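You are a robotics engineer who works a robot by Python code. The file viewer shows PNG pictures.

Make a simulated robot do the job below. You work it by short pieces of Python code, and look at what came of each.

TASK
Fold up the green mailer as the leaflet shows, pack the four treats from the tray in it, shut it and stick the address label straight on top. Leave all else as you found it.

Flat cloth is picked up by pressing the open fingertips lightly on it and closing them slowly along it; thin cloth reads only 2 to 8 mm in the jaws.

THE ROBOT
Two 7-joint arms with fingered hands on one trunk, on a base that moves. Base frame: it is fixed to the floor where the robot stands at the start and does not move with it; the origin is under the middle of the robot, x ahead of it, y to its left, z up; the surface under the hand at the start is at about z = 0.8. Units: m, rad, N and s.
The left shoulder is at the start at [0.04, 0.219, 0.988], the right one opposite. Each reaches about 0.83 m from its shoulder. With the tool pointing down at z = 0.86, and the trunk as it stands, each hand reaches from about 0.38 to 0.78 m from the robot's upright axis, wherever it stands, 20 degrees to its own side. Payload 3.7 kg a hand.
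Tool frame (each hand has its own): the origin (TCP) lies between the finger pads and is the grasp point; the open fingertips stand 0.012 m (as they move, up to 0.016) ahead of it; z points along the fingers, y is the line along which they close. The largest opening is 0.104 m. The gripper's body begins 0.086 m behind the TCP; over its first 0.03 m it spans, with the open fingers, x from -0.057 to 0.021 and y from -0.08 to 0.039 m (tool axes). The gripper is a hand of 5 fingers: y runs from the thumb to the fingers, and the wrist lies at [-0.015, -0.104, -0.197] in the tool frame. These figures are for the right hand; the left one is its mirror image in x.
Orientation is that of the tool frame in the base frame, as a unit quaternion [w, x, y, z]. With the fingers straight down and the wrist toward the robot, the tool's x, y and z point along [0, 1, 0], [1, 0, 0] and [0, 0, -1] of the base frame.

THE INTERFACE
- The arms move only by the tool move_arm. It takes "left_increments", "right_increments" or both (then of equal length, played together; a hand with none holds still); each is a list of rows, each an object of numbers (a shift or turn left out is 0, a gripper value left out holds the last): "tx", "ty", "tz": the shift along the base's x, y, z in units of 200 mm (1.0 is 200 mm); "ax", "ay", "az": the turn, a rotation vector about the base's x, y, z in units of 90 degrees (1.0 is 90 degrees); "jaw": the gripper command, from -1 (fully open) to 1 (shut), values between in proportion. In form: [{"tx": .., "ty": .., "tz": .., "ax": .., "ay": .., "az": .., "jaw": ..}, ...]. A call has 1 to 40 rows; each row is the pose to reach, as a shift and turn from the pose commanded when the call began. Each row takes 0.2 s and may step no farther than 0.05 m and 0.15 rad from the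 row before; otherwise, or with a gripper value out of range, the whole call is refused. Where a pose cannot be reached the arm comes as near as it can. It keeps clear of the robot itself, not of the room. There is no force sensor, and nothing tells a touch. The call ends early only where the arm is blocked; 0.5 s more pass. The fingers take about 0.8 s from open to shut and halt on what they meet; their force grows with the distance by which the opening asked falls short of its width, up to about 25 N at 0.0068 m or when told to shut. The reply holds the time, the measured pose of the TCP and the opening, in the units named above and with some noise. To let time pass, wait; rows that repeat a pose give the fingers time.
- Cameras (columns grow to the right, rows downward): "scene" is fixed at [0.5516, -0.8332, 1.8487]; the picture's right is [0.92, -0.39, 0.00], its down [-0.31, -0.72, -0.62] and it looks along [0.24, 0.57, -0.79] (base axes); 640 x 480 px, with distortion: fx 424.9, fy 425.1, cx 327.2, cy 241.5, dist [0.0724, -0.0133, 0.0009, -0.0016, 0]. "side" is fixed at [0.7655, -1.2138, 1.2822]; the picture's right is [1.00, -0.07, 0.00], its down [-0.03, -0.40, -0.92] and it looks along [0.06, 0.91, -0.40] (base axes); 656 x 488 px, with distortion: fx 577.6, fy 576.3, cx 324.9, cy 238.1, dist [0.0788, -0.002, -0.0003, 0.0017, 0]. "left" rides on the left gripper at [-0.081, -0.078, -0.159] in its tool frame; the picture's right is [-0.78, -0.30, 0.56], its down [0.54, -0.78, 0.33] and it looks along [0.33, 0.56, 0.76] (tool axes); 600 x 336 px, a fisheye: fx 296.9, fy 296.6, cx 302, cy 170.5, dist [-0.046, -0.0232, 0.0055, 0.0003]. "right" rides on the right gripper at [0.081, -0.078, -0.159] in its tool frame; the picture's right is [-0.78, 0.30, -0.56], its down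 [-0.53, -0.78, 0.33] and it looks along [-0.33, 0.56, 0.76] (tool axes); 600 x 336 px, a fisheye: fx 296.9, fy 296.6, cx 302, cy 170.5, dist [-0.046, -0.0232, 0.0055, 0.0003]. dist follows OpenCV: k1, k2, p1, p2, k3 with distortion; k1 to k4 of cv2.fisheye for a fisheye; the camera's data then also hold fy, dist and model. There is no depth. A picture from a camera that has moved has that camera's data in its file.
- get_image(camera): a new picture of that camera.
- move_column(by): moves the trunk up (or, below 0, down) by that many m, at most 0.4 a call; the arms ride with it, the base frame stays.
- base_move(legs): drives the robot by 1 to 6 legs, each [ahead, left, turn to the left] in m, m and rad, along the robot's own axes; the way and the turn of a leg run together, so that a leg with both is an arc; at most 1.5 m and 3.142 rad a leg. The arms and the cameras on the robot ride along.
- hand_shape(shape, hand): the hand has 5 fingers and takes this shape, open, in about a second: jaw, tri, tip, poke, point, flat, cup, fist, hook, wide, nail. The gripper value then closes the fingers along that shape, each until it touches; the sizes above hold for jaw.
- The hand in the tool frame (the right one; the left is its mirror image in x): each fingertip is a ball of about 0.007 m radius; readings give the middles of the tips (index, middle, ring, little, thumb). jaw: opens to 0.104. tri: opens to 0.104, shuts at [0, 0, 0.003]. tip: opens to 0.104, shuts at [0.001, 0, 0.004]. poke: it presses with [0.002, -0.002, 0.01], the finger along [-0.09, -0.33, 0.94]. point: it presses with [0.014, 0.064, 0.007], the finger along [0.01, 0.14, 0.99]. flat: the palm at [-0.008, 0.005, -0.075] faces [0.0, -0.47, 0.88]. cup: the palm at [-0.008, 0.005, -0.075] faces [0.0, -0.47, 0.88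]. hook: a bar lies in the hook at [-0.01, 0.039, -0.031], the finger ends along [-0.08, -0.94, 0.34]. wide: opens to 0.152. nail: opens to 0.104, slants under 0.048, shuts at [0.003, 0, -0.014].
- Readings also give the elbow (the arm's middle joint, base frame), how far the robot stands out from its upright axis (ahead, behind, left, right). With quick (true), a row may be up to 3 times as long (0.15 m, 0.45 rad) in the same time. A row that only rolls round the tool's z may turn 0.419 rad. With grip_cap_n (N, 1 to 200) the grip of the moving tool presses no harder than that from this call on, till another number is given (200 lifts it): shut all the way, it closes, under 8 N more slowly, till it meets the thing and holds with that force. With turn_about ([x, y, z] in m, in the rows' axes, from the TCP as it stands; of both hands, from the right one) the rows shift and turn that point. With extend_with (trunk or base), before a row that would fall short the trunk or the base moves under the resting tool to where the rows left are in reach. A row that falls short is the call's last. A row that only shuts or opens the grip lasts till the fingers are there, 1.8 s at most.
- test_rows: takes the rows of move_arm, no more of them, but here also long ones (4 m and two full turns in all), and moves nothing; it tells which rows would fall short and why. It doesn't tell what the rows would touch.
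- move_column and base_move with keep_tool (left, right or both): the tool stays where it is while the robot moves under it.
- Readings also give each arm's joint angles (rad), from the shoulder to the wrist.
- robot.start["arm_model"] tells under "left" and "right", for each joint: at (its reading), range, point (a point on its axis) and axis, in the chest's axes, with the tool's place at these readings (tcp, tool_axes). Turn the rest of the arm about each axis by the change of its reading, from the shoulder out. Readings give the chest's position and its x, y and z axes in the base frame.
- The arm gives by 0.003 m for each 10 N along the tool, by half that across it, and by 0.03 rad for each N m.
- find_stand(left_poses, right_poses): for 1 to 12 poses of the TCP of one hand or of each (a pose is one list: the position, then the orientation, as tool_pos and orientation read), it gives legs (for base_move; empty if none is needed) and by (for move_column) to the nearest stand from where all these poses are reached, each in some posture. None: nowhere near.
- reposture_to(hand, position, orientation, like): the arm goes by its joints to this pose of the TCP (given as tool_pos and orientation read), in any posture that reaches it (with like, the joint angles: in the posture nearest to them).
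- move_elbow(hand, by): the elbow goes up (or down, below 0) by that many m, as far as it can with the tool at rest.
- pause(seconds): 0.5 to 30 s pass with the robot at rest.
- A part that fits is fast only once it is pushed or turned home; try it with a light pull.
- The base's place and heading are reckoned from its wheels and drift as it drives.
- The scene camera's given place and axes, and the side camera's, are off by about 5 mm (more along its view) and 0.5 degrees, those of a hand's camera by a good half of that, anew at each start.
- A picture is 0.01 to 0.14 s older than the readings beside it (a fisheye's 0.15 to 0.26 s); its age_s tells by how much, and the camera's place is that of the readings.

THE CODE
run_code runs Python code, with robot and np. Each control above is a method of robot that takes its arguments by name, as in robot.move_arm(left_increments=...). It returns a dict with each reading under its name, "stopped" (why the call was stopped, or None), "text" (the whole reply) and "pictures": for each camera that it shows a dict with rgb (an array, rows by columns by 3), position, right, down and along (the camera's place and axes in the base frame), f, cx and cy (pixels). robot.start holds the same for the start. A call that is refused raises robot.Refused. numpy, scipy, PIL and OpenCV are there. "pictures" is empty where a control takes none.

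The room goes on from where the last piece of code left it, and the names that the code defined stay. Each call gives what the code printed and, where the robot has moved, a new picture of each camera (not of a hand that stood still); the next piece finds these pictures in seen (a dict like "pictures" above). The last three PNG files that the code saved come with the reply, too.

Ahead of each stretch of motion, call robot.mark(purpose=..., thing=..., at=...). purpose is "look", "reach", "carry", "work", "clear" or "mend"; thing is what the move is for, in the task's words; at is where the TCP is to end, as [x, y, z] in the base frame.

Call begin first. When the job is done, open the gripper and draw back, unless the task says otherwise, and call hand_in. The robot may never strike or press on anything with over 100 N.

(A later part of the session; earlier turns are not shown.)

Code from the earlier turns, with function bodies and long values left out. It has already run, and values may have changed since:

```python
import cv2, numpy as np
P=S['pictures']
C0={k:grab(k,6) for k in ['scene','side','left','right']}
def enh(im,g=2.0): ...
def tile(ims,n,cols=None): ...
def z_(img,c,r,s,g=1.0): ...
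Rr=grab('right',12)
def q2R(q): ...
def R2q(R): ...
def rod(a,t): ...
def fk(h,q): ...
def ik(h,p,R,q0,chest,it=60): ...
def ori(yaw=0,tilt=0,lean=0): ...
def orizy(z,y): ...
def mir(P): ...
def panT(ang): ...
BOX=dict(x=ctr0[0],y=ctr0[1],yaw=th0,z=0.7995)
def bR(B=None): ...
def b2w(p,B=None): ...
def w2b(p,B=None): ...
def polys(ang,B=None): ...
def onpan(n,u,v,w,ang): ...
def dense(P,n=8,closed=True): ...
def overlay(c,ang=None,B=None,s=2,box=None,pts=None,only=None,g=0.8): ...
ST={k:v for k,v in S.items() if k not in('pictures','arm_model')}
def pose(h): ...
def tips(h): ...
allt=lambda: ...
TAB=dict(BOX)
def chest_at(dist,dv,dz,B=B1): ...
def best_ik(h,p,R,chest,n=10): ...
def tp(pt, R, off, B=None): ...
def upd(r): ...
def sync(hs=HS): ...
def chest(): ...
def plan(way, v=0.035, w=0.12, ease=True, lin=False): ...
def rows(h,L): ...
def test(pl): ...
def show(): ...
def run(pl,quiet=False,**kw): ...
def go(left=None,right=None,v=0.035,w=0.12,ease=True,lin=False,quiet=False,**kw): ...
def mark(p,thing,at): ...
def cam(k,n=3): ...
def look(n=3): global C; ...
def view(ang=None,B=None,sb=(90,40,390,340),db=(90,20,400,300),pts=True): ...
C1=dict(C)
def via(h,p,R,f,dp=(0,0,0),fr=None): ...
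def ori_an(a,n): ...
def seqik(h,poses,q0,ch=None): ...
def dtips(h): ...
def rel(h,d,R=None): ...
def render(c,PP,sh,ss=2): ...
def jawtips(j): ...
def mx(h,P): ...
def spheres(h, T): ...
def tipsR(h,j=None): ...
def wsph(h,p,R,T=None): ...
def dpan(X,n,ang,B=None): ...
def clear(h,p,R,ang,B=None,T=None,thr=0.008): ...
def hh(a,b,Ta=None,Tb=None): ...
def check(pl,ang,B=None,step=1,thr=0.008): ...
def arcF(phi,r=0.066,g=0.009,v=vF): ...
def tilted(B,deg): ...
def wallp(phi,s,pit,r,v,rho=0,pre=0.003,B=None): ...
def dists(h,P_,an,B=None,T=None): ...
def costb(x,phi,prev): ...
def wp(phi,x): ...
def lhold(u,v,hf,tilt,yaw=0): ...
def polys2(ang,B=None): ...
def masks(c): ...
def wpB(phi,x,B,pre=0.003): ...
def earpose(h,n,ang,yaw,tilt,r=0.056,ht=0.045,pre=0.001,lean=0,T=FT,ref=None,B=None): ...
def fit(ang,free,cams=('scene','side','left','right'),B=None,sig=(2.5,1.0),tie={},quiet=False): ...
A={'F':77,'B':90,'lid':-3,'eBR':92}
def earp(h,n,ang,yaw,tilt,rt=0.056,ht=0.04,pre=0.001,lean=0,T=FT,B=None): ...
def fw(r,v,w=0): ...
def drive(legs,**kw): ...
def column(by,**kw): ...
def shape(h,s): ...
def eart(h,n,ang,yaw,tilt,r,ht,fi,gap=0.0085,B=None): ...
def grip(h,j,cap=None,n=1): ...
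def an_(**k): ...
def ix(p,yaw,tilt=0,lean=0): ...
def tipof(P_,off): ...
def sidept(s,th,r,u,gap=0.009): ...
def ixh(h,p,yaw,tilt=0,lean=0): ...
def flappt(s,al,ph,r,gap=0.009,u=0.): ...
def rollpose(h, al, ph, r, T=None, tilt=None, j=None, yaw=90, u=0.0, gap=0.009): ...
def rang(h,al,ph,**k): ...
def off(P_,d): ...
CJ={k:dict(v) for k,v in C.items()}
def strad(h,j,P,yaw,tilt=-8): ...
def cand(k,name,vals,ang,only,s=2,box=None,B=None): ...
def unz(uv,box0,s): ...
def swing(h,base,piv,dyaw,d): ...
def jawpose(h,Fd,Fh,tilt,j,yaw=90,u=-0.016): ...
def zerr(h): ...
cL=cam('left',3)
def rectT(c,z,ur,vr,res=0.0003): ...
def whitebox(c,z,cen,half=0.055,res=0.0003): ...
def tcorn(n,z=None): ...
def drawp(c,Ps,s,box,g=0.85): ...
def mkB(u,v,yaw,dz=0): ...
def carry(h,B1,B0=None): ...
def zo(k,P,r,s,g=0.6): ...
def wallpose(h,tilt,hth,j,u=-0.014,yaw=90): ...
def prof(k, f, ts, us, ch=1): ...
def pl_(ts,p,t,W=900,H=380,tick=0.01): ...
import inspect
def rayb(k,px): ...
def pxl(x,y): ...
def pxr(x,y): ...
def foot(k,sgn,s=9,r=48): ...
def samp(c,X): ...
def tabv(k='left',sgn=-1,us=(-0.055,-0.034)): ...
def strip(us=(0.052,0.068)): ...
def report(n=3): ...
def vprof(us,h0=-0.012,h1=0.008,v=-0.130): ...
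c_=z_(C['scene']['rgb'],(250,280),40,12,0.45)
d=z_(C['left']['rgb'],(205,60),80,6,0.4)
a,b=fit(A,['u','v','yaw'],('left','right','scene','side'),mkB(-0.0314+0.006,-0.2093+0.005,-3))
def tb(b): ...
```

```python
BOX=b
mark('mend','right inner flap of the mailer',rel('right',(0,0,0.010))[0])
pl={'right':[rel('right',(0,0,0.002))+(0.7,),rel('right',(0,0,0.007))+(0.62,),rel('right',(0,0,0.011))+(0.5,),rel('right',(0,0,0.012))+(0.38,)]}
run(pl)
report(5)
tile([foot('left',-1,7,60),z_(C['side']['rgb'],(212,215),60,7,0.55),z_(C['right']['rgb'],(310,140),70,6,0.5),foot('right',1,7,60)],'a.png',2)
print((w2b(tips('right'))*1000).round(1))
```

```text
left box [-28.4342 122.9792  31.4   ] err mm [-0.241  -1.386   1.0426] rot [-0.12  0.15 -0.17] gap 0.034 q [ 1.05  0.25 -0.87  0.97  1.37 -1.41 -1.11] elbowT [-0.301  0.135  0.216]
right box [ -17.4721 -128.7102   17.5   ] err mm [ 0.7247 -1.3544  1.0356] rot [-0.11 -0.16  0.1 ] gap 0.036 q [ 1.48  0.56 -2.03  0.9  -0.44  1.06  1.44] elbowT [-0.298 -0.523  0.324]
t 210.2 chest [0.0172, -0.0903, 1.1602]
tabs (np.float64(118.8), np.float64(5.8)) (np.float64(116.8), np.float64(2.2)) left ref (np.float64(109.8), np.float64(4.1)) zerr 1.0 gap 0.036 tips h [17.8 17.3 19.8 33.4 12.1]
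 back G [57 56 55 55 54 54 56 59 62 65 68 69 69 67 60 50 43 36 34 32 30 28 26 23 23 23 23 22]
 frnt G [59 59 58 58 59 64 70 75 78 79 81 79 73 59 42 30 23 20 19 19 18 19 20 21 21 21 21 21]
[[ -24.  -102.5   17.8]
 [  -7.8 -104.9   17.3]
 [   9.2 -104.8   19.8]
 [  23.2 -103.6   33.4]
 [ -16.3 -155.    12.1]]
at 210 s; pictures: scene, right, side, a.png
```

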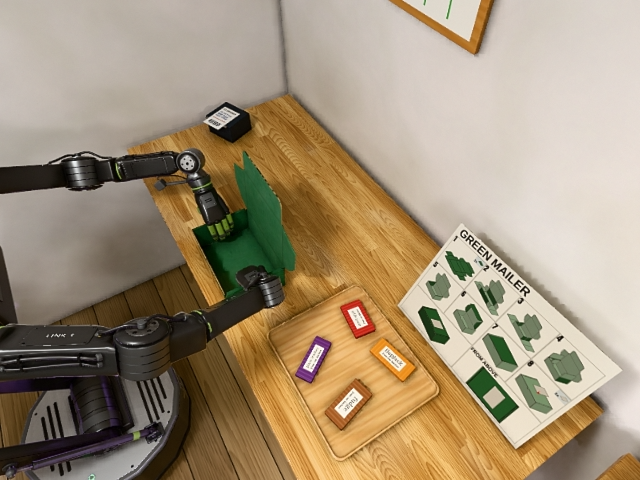

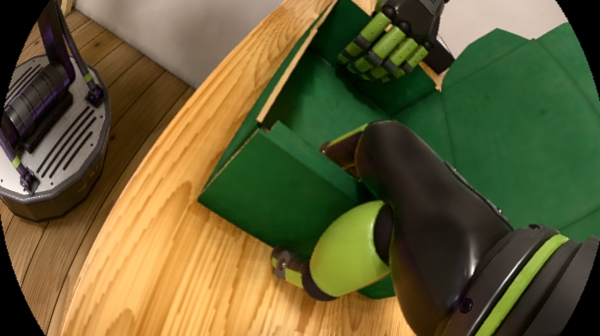

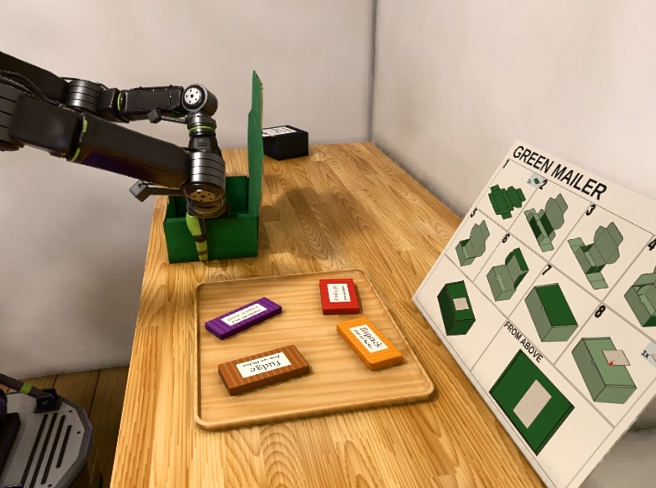

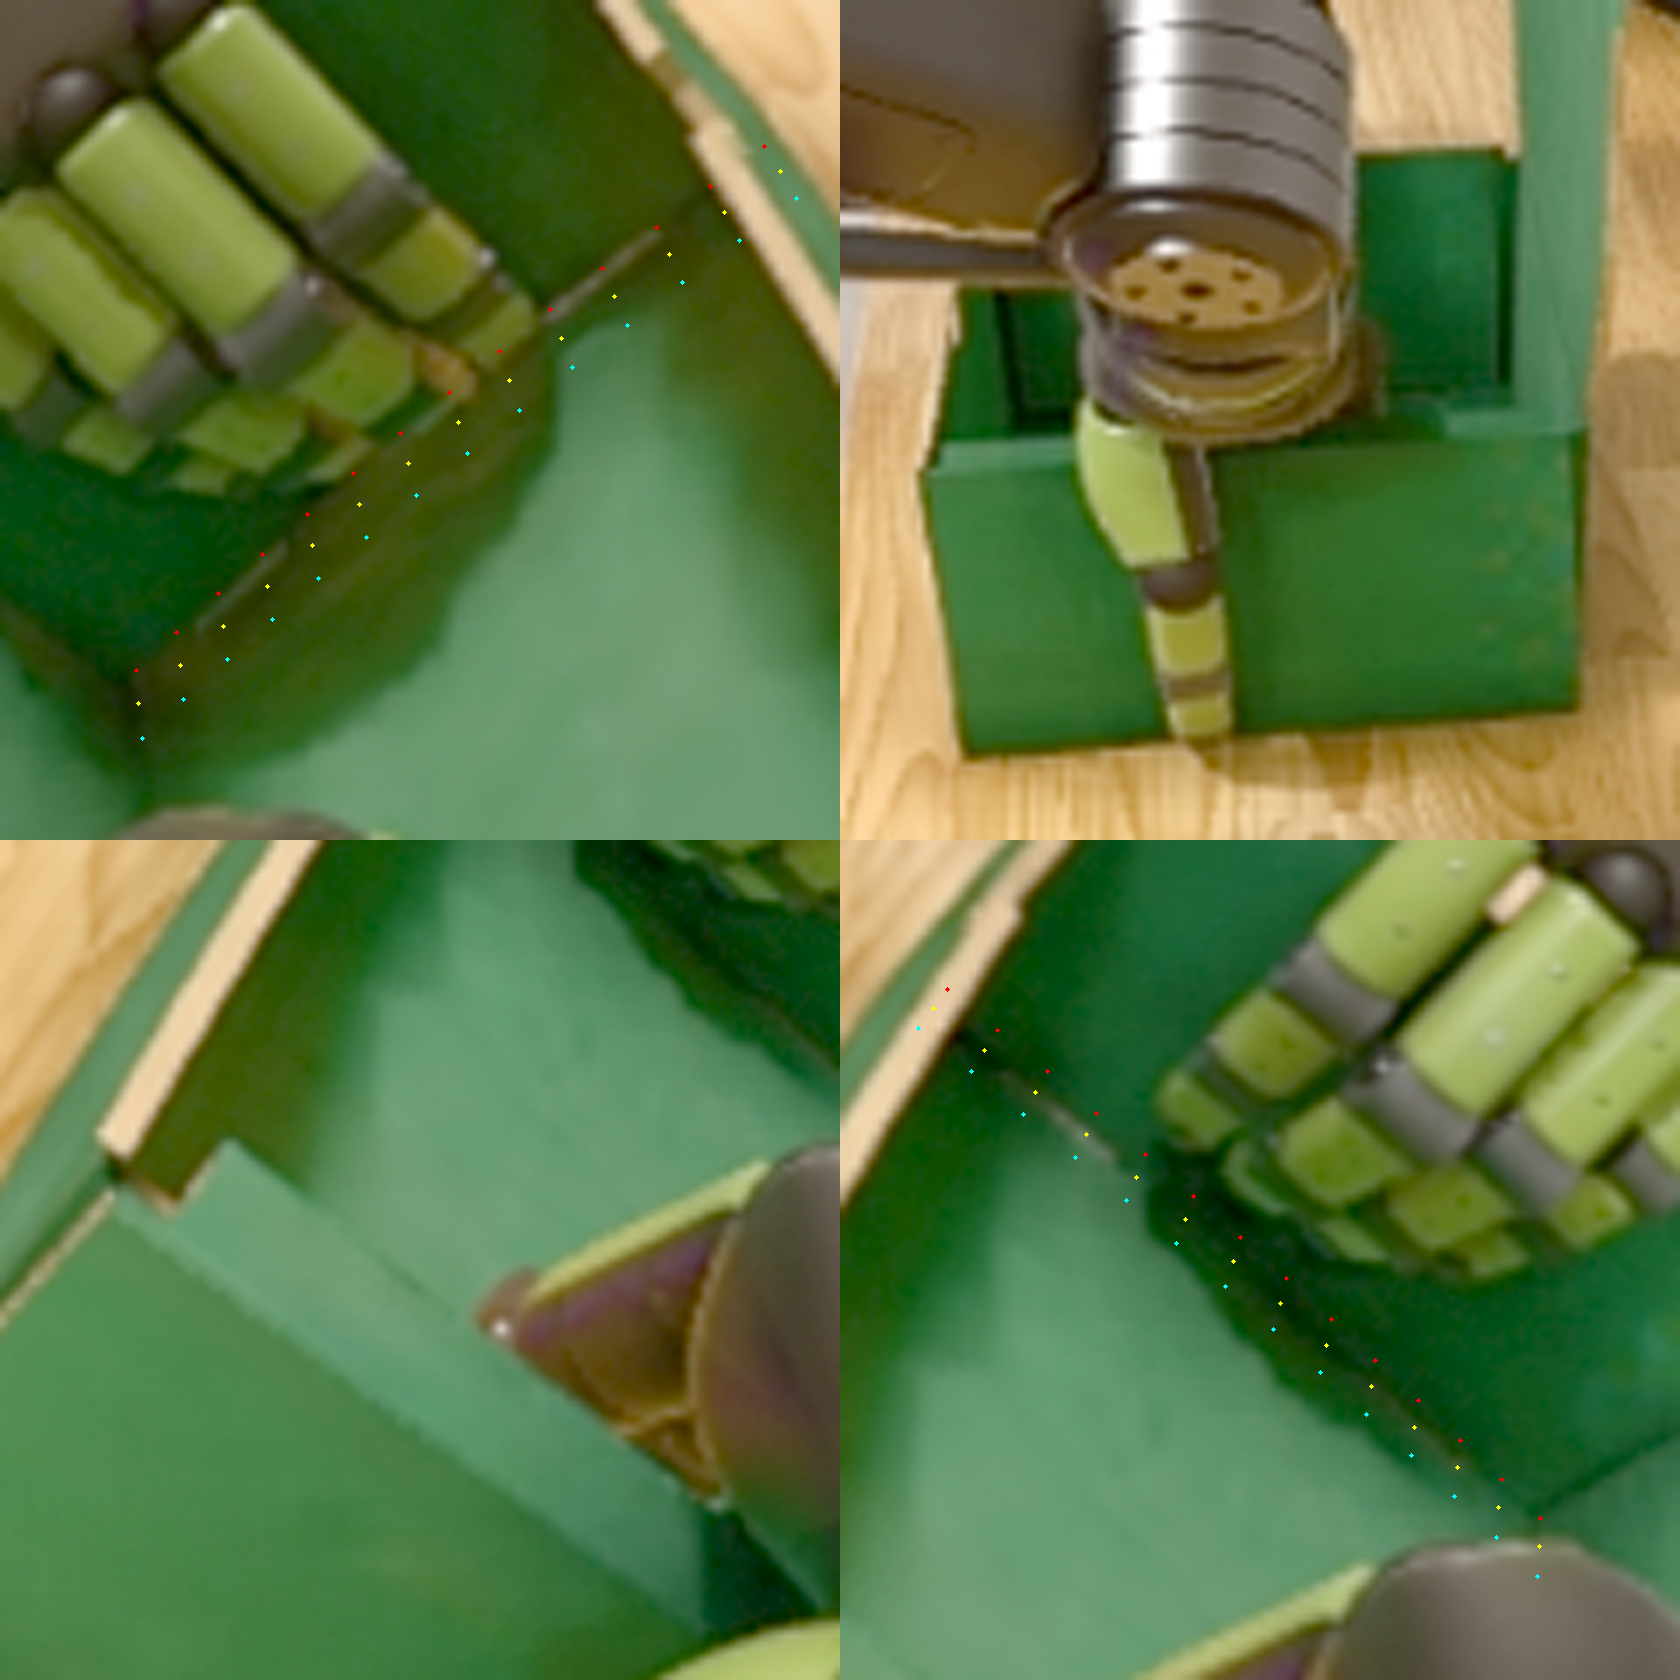

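```python
S0=robot.start['pictures']; print(S0.keys())
big=[(k,type(v).__name__) for k,v in globals().items() if isinstance(v,dict) and ('rgb' in v or ('left' in v and isinstance(v['left'],dict) and 'rgb' in v['left']))]
print(big)
import glob; print(glob.glob('*.png'))
tile([cv2.resize(S0[k]['rgb'],None,fx=1.5,fy=1.5,interpolation=cv2.INTER_CUBIC) for k in ('scene','side','left','right')],'a.png',2)
```

```text
dict_keys(['scene', 'right', 'left', 'side'])
[('seen', 'dict'), ('P', 'dict'), ('C0', 'dict'), ('Rr', 'dict'), ('C', 'dict'), ('C1', 'dict'), ('S0', 'dict'), ('CJ', 'dict'), ('cL', 'dict')]
['a.png', 'c.png', 'b.png']
at 210 s; pictures: a.png
```

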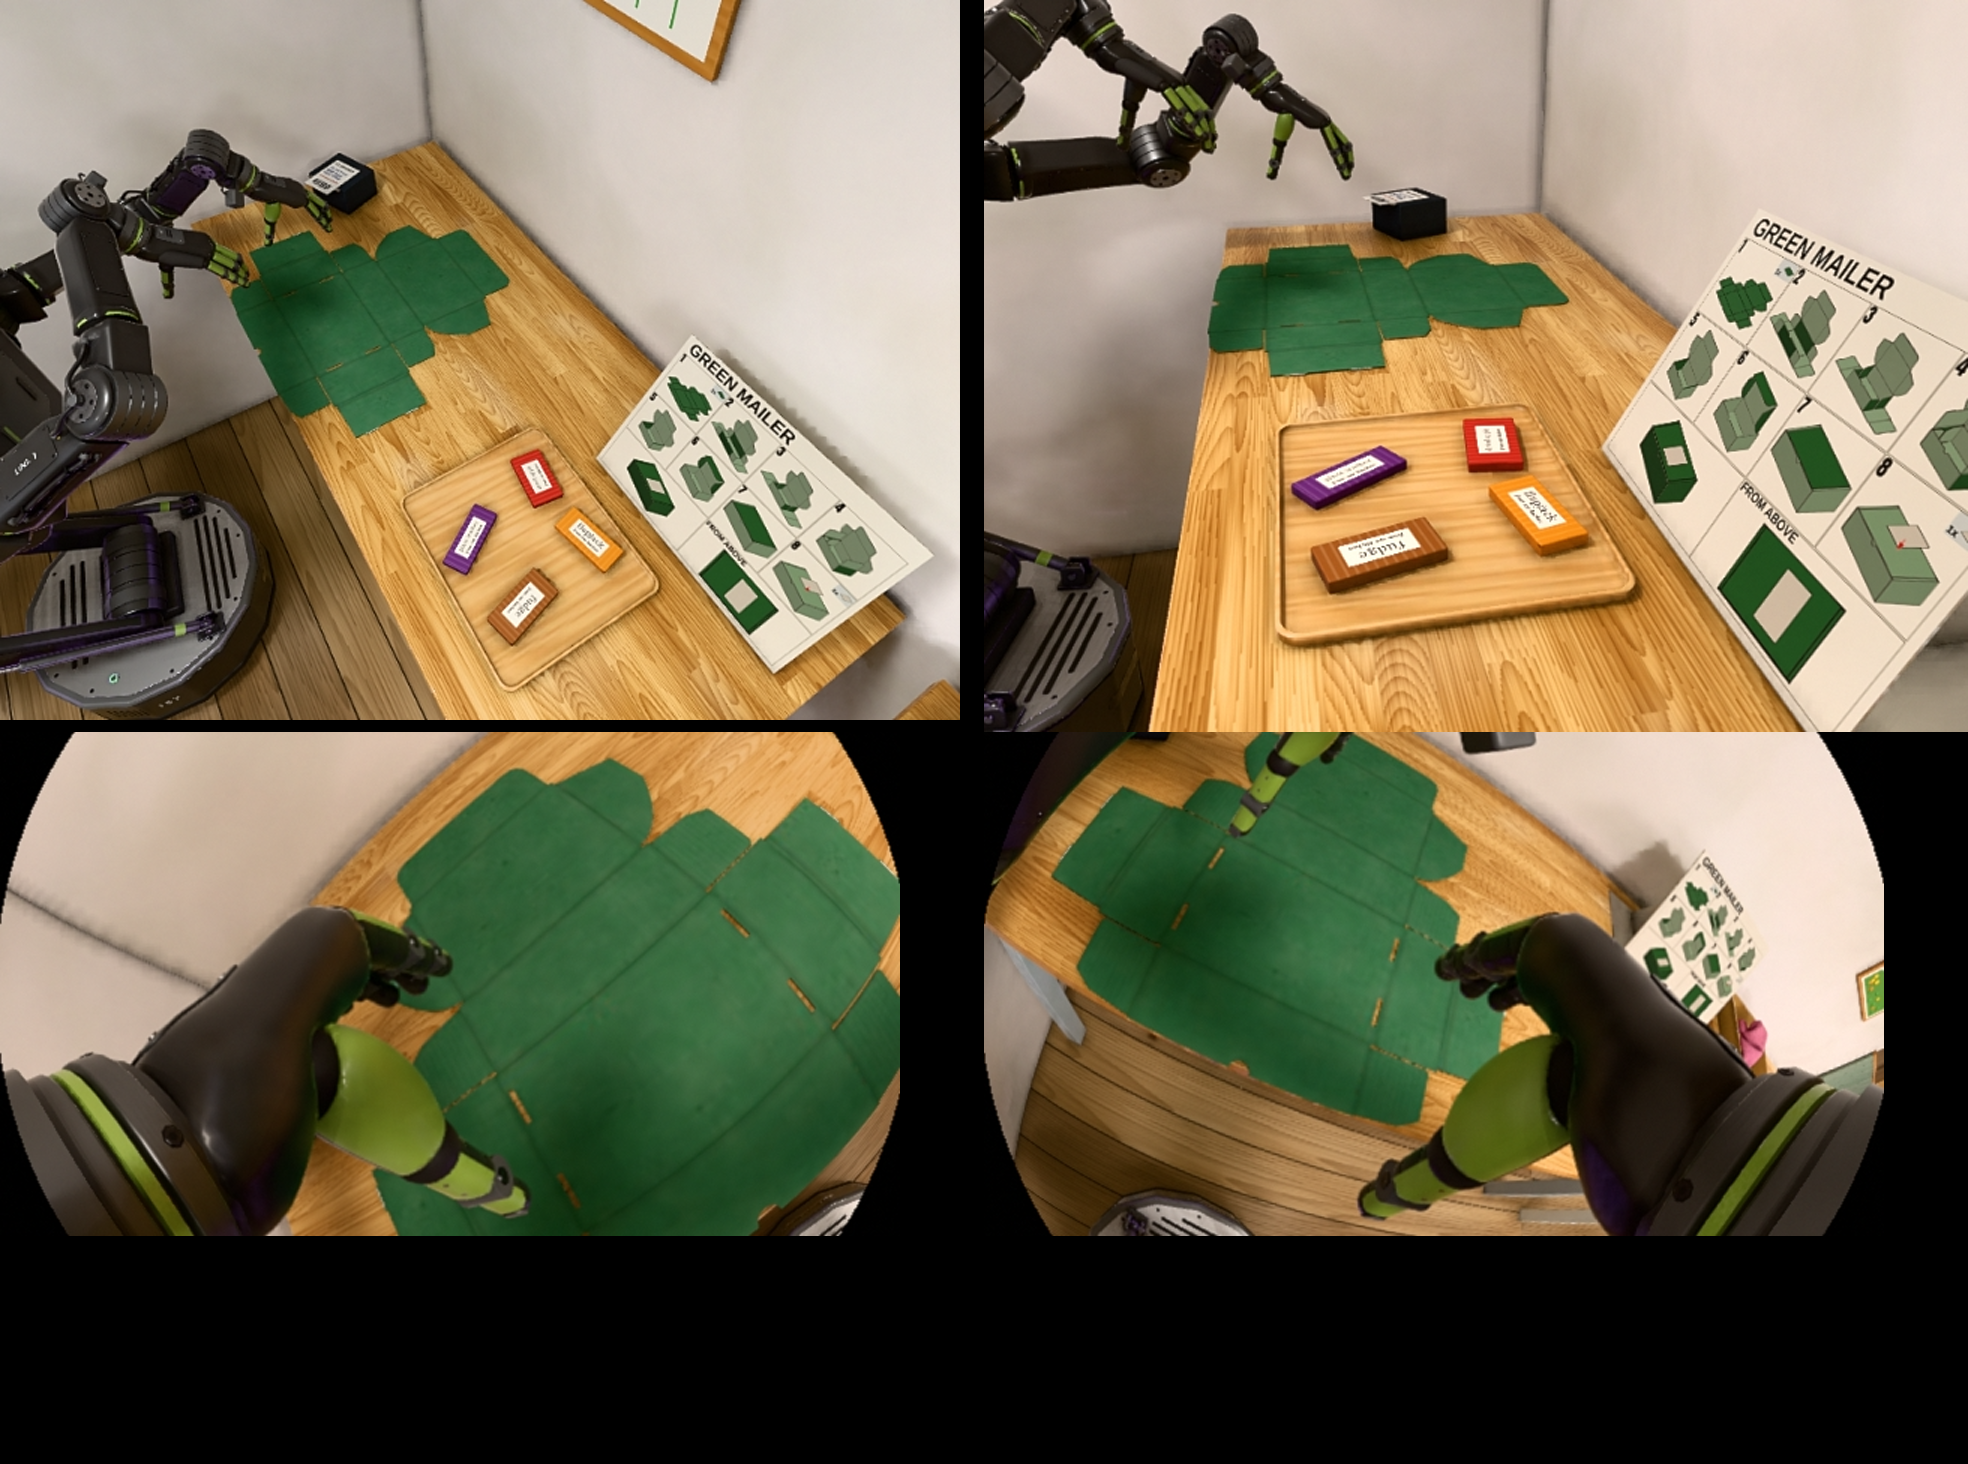

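```python
L=[z_(C0['left']['rgb'],(565,70),45,7,0.7),z_(C0['left']['rgb'],(510,150),45,7,0.7),z_(C0['side']['rgb'],(230,240),45,7,0.7),z_(C0['scene']['rgb'],(258,272),45,7,0.7),z_(C0['right']['rgb'],(70,65),45,7,0.7),z_(C0['left']['rgb'],(360,275),45,7,0.7)]
tile(L,'a.png',3)
L=[]
for nm_,d in (('P',P),('C1',C1),('CJ',CJ),('Rr',Rr),('cL',cL)):
    if 'rgb' in d: L.append(d['rgb']); print(nm_)
    else:
        for k in ('left','right'):
            if k in d: L.append(d[k]['rgb']); print(nm_,k)
tile(L,'b.png',3)
```

```text
P left
P right
C1 left
C1 right
CJ left
CJ right
Rr
cL
at 210 s; pictures: a.png, b.png
```

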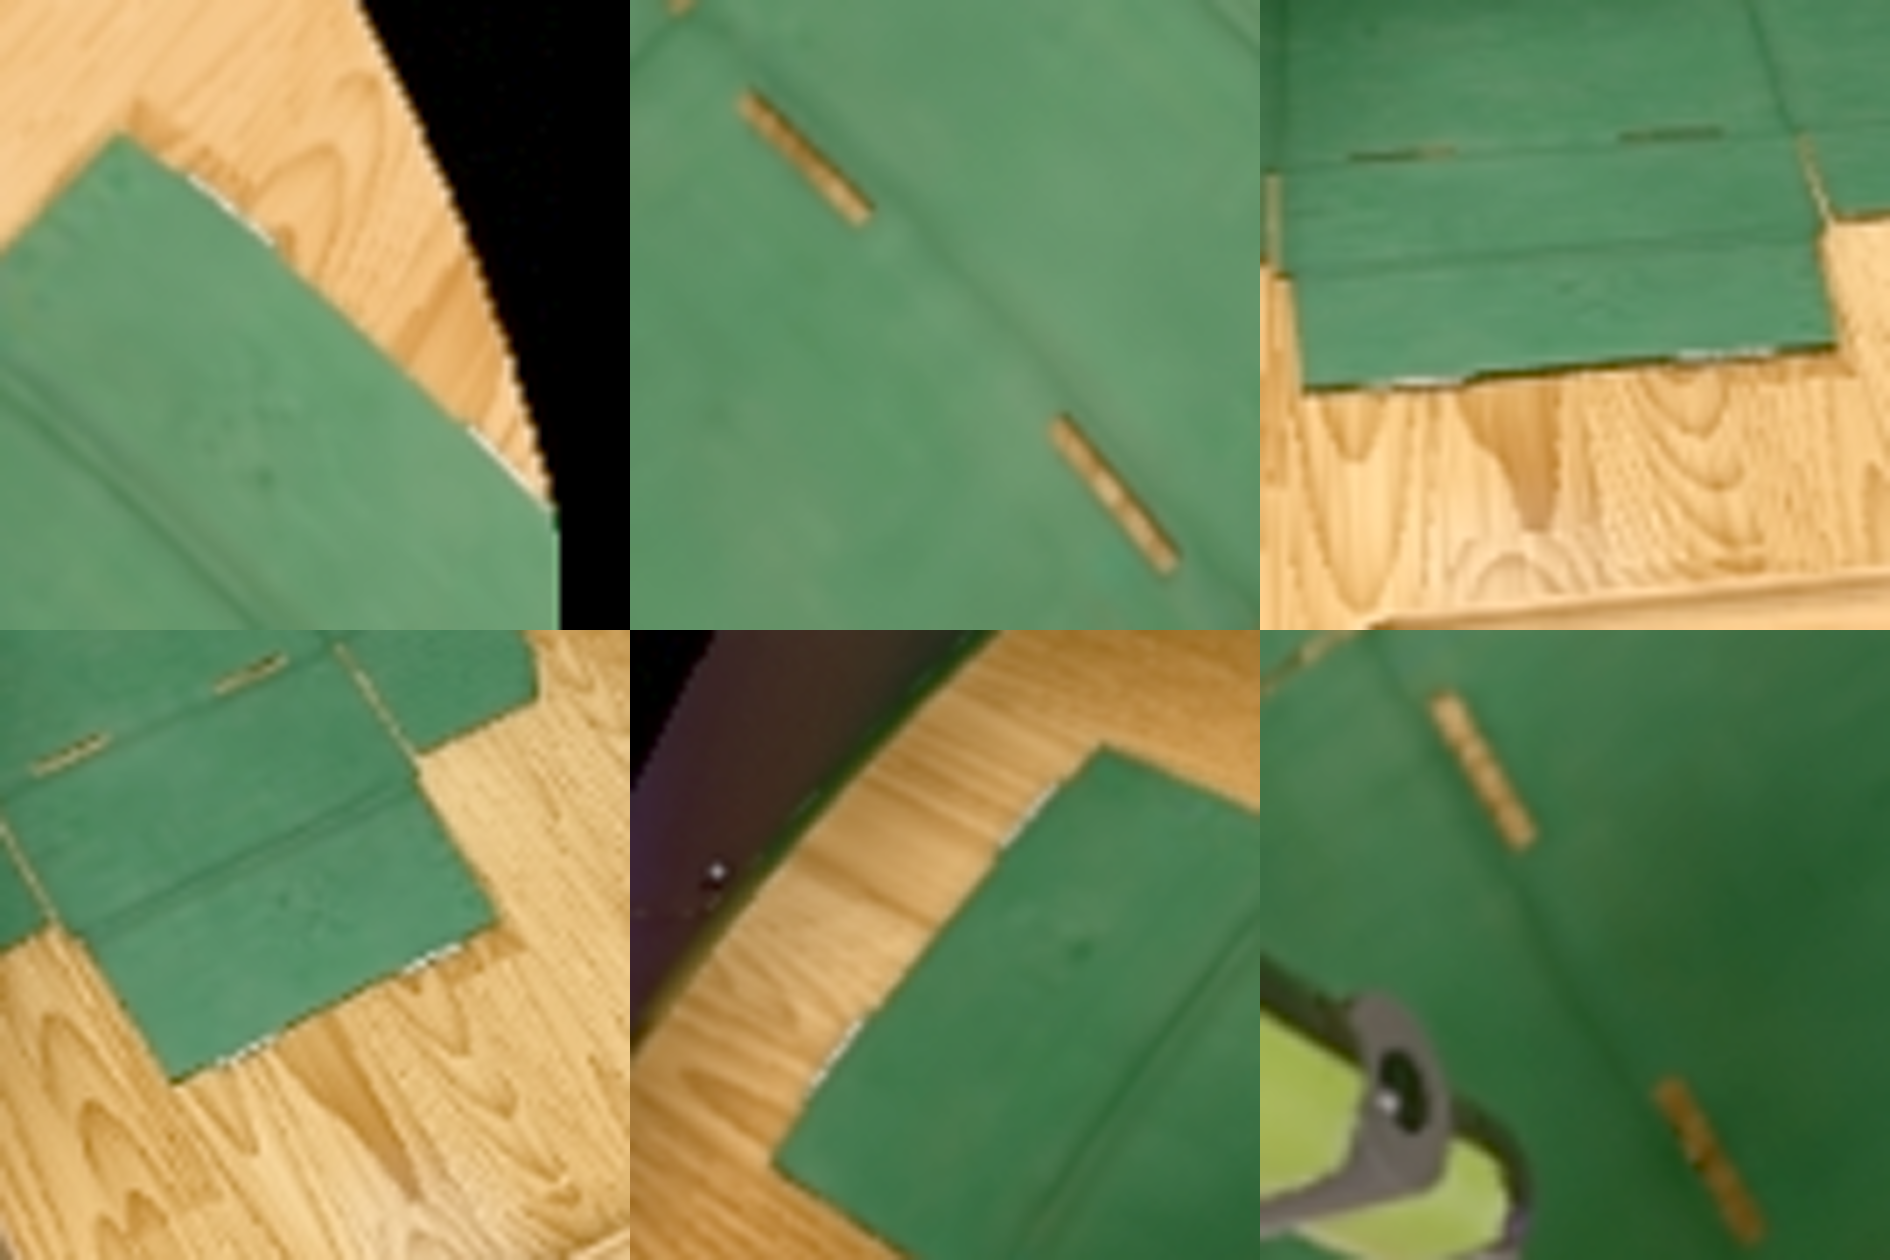

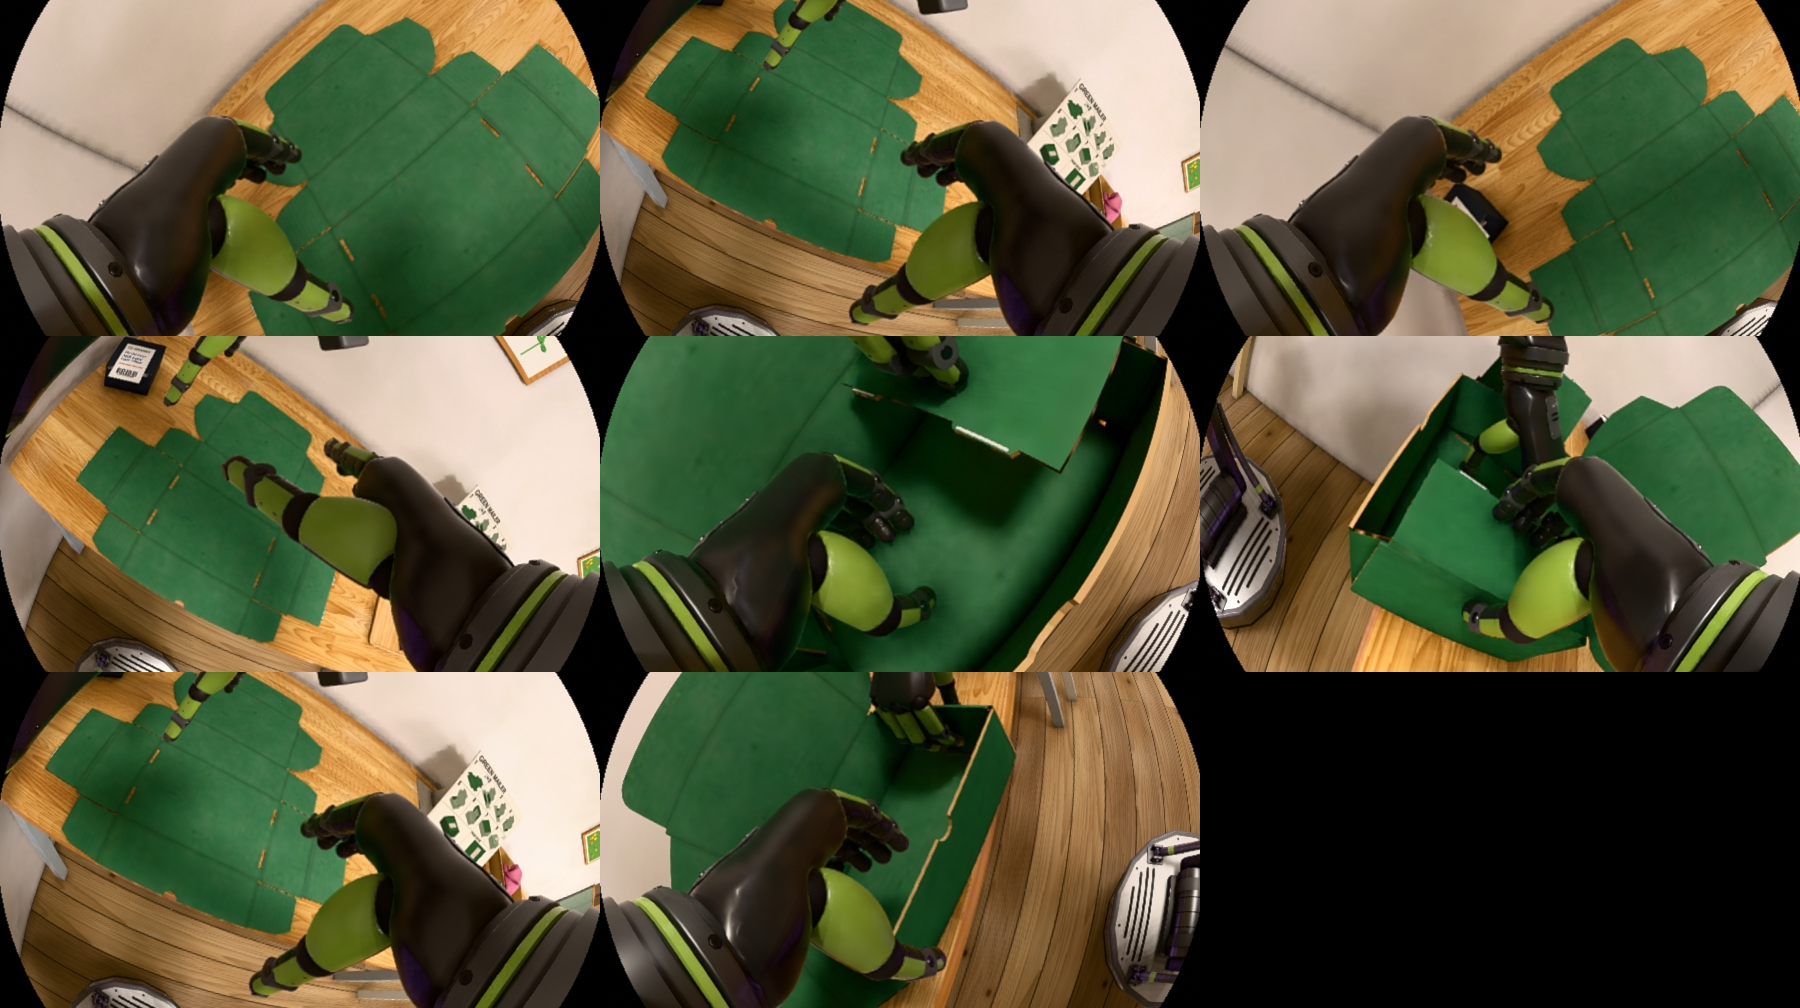

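```python
tile([z_(CJ['left']['rgb'],(385,103),45,10,0.6),z_(CJ['left']['rgb'],(262,55),45,10,0.6)],'a.png',2)
```

```text
at 210 s; pictures: a.png
```

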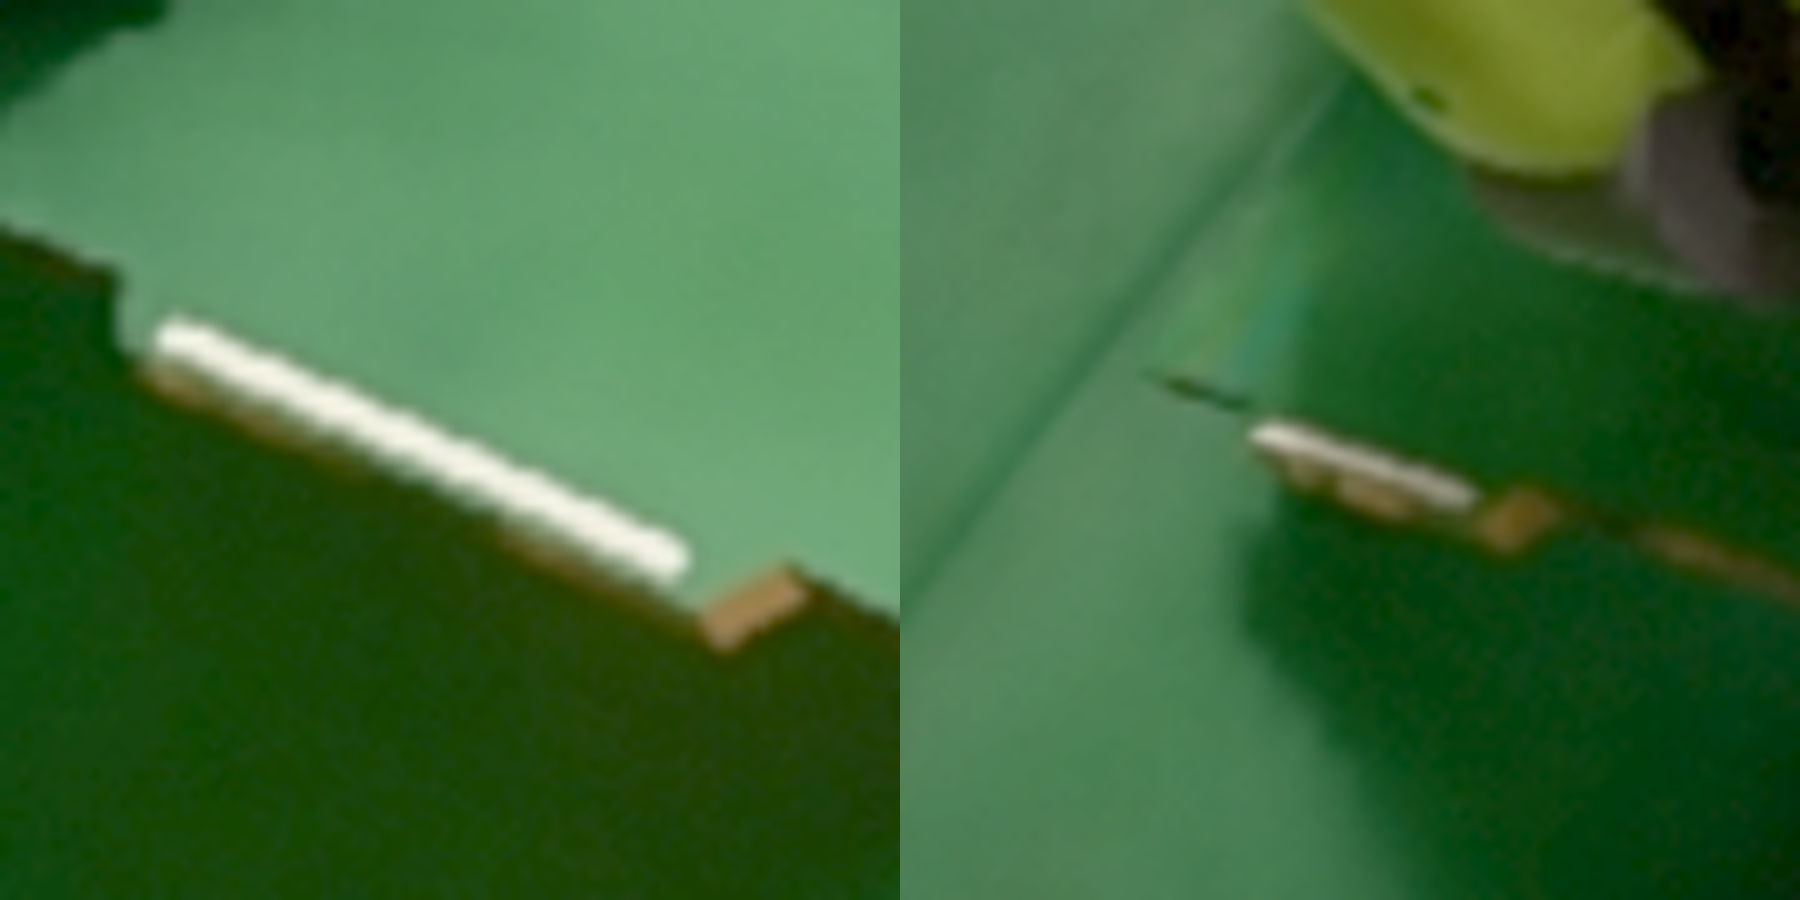

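```python
def wp2(hth,j,lean=-22,tilt=8,u=0.003,dv=-0.004):
    return tp([u,-0.137+dv,hth],ori(90,tilt,lean),[0,-0.0122,0.003])+(j,)
for hth in (0.034,0.028,0.024,0.02):
    p,R,j=wp2(hth,0.8); X,r,nm=wsph('right',p,R,jawtips(0.8)); Q=w2b(X)
    d=np.hypot(Q[:,1]+0.1255,Q[:,2]-0.087)-r; i=np.argsort(d)[:3]
    print(hth,[(nm[k],round(d[k]*1000,1),round(Q[k,0]*1000),round(np.degrees(np.arctan2(Q[k,1]+0.1255,Q[k,2]-0.087)))) for k in i],(w2b((R@jawtips(0.8).T).T+p)[:,2]*1000).round())
P2=wp2(0.030,0.45)
pl=plan({'right':[via('right',P2[0],P2[1],0.5,(0,0,0.004))+(0.42,),P2]},v=0.008,w=0.07); print(len(pl['right']),test(pl)['text'][:60])
check(pl,A,step=2,thr=0.004)
```

```text
0.034 [('f0', np.float64(8.0), -31, 58), ('palm', np.float64(8.2), -36, 14), ('f3', np.float64(8.4), 27, 84)] [34. 40. 50. 68. 34.]
0.028 [('palm', np.float64(2.5), -36, 19), ('f0', np.float64(5.7), -31, 77), ('f0', np.float64(6.7), -34, 45)] [28. 34. 44. 62. 28.]
0.024 [('palm', np.float64(-1.3), -36, 24), ('palm', np.float64(3.5), -37, -25), ('f0', np.float64(4.2), -34, 57)] [24. 30. 40. 58. 24.]
0.02 [('palm', np.float64(-4.8), -36, 35), ('palm', np.float64(0.0), -37, -31), ('f0', np.float64(2.5), -34, 72)] [20. 26. 36. 54. 20.]
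TEST 7 rows: every row is in reach
right fingertips at the last pose, as now bent (base frame): [[0.612, -0.167, 0.834], [0.628, -0.169, 0.841], [0.642, -0.168, 0.85], [0.65, -0.167, 0.867], [0.625, -0.219, 0.83]]
7 every row is in reach
right fingertips at the last pose, as 
0 f1/f1 141  r:['oR-palm 3', 'sR-palm -0', 'iR-palm -0']
2 f1/f1 143  r:[]
4 f1/f1 144  r:[]
6 f1/f1 145  r:[]
at 210 s; pictures: scene, side
```

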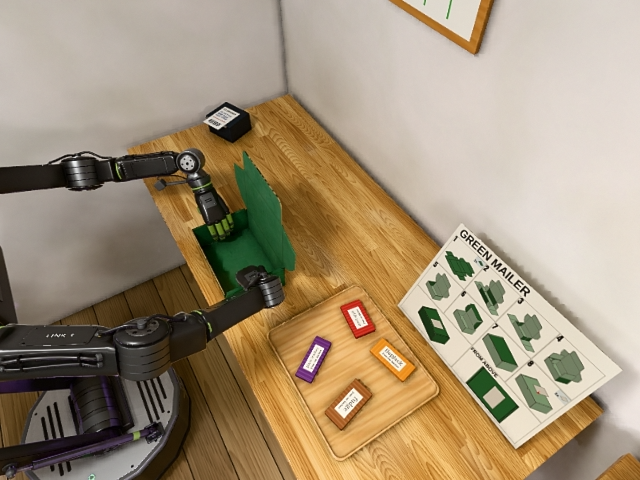

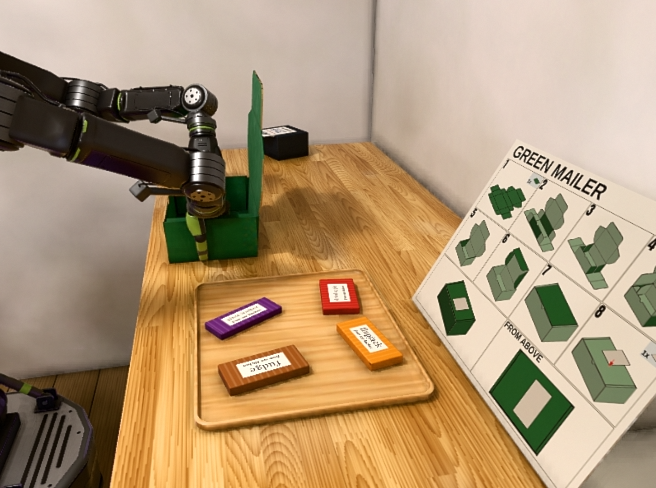

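```python
P2=wp2(0.024,0.55)
pl=plan({'right':[via('right',P2[0],P2[1],0.5,(0,0,0.006))+(0.42,),P2]},v=0.008,w=0.07)
mark('mend','rim of the right inner flap of the mailer',P2[0])
run(pl,grip_cap_n=12)
grip('right',1.0,cap=12)
report()
print((w2b(tips('right'))*1000).round(1))
tile([foot('left',-1,7,60),z_(C['side']['rgb'],(212,215),60,7,0.55),z_(C['right']['rgb'],(330,150),105,4,0.5)],'a.png',3)
```

```text
left box [-28.3837 122.4718  31.4   ] err mm [-0.1905 -1.8934  1.0426] rot [-0.12  0.15 -0.17] gap 0.0342 q [ 1.05  0.25 -0.87  0.96  1.37 -1.41 -1.11] elbowT [-0.299  0.133  0.215]
right box [   0.1944 -131.9589   28.4   ] err mm [-1.0567 -2.6227  0.0712] rot [ 0.06  0.22 -0.14] gap 0.0196 q [ 1.49  0.77 -1.96  1.27 -0.54  0.61  1.29] elbowT [-0.336 -0.576  0.332]
t 212.1 chest [0.0171, -0.0907, 1.1602]
right gap 0.014
tabs (np.float64(132.0), np.float64(1.9)) (np.float64(125.8), np.float64(0.7)) left ref (np.float64(109.5), np.float64(0.1)) zerr -0.1 gap 0.014 tips h [25.  31.4 40.4 57.  26.6]
 back G [66 66 66 66 67 67 67 67 66 66 65 65 64 64 66 70 76 83 86 88 85 79 65 46 35 28 27 27]
 frnt G [81 81 81 80 79 79 79 80 81 82 82 81 78 74 72 74 79 84 87 85 83 83 83 84 85 86 86 82]
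[[  -2.9 -119.3   25. ]
 [  12.4 -118.3   31.4]
 [  27.6 -116.6   40.4]
 [  35.9 -117.8   57. ]
 [   2.5 -140.    26.6]]
at 213 s; pictures: scene, right, side
```

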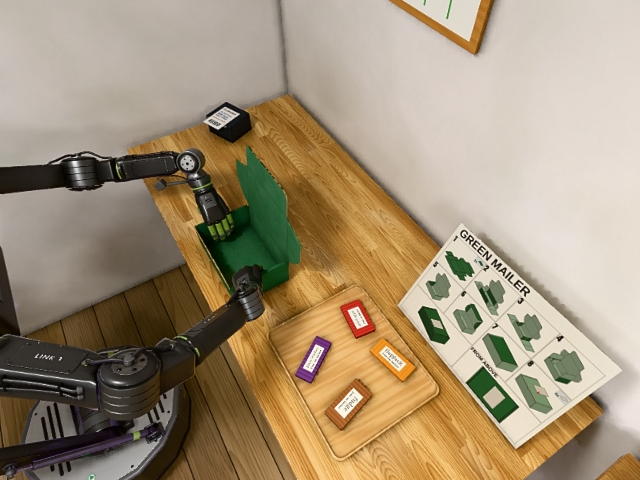

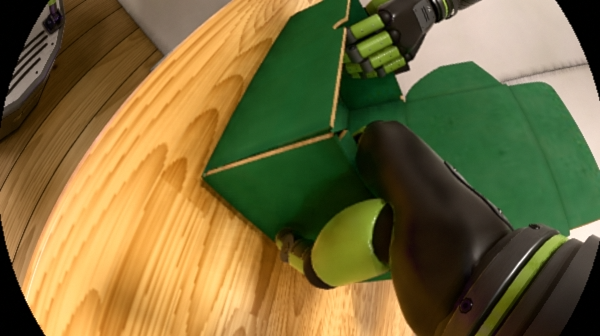

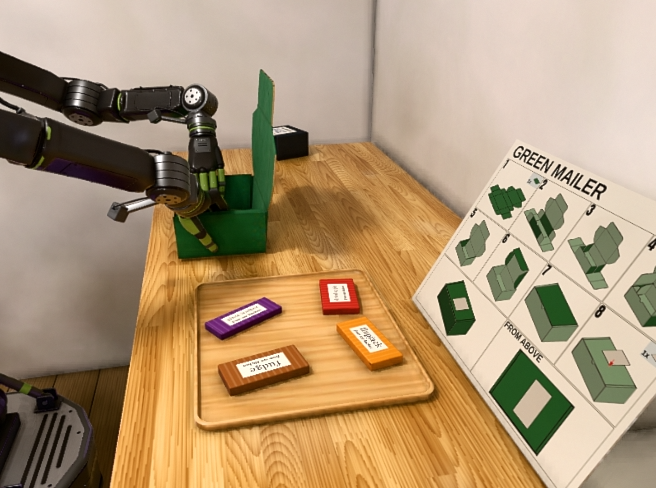

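```python
a,b=fit(A,['u','v','yaw','w','roll'],('left','right','scene','side'),mkB(-0.0256+0.014,-0.2082-0.004,0))
X,r,nm=wsph('right',*pose('right')); Q=w2b(X,b)
d=np.hypot(Q[:,1]+0.1215,Q[:,2]-0.087)-r; i=np.argsort(d)[:3]
print([(nm[k],round(d[k]*1000,1),(Q[k]*1000).round()) for k in i]); print(clear('right',*pose('right'),A,b,None,0.02)); print(clear('left',*pose('left'),A,b,None,0.02))
tile([overlay(C['left'],A,b,s=2,box=(100,0,500,260)),overlay(C['right'],A,b,s=2,box=(150,0,550,260)),overlay(C['scene'],A,b,s=4,box=(150,160,350,320)),overlay(C['side'],A,b,s=4,box=(120,120,320,280))],'a.png',2)
```

```text
cost 92 {} T mm [ -13.5 -211.9   -0.2] yaw -0.42 pitch 0.0 roll -1.5
[('palm', np.float64(-5.0), array([ -52., -119.,   96.])), ('f0', np.float64(0.2), array([ -50., -113.,   92.])), ('palm', np.float64(2.5), array([ -53., -132.,  100.]))]
['base-f0 13', 'F-palm 18', 'eBR-f3 -0', 'eFR-f0 1', 'oR-th -1', 'sR-palm -3', 'iR-f3 -4', 'table-f0 19']
['base-f0 18', 'eBL-f3 19', 'eFL-f0 15', 'oL-th 13', 'sL-th 13', 'iL-f0 11', 'table-f0 18']
at 213 s; pictures: a.png
```

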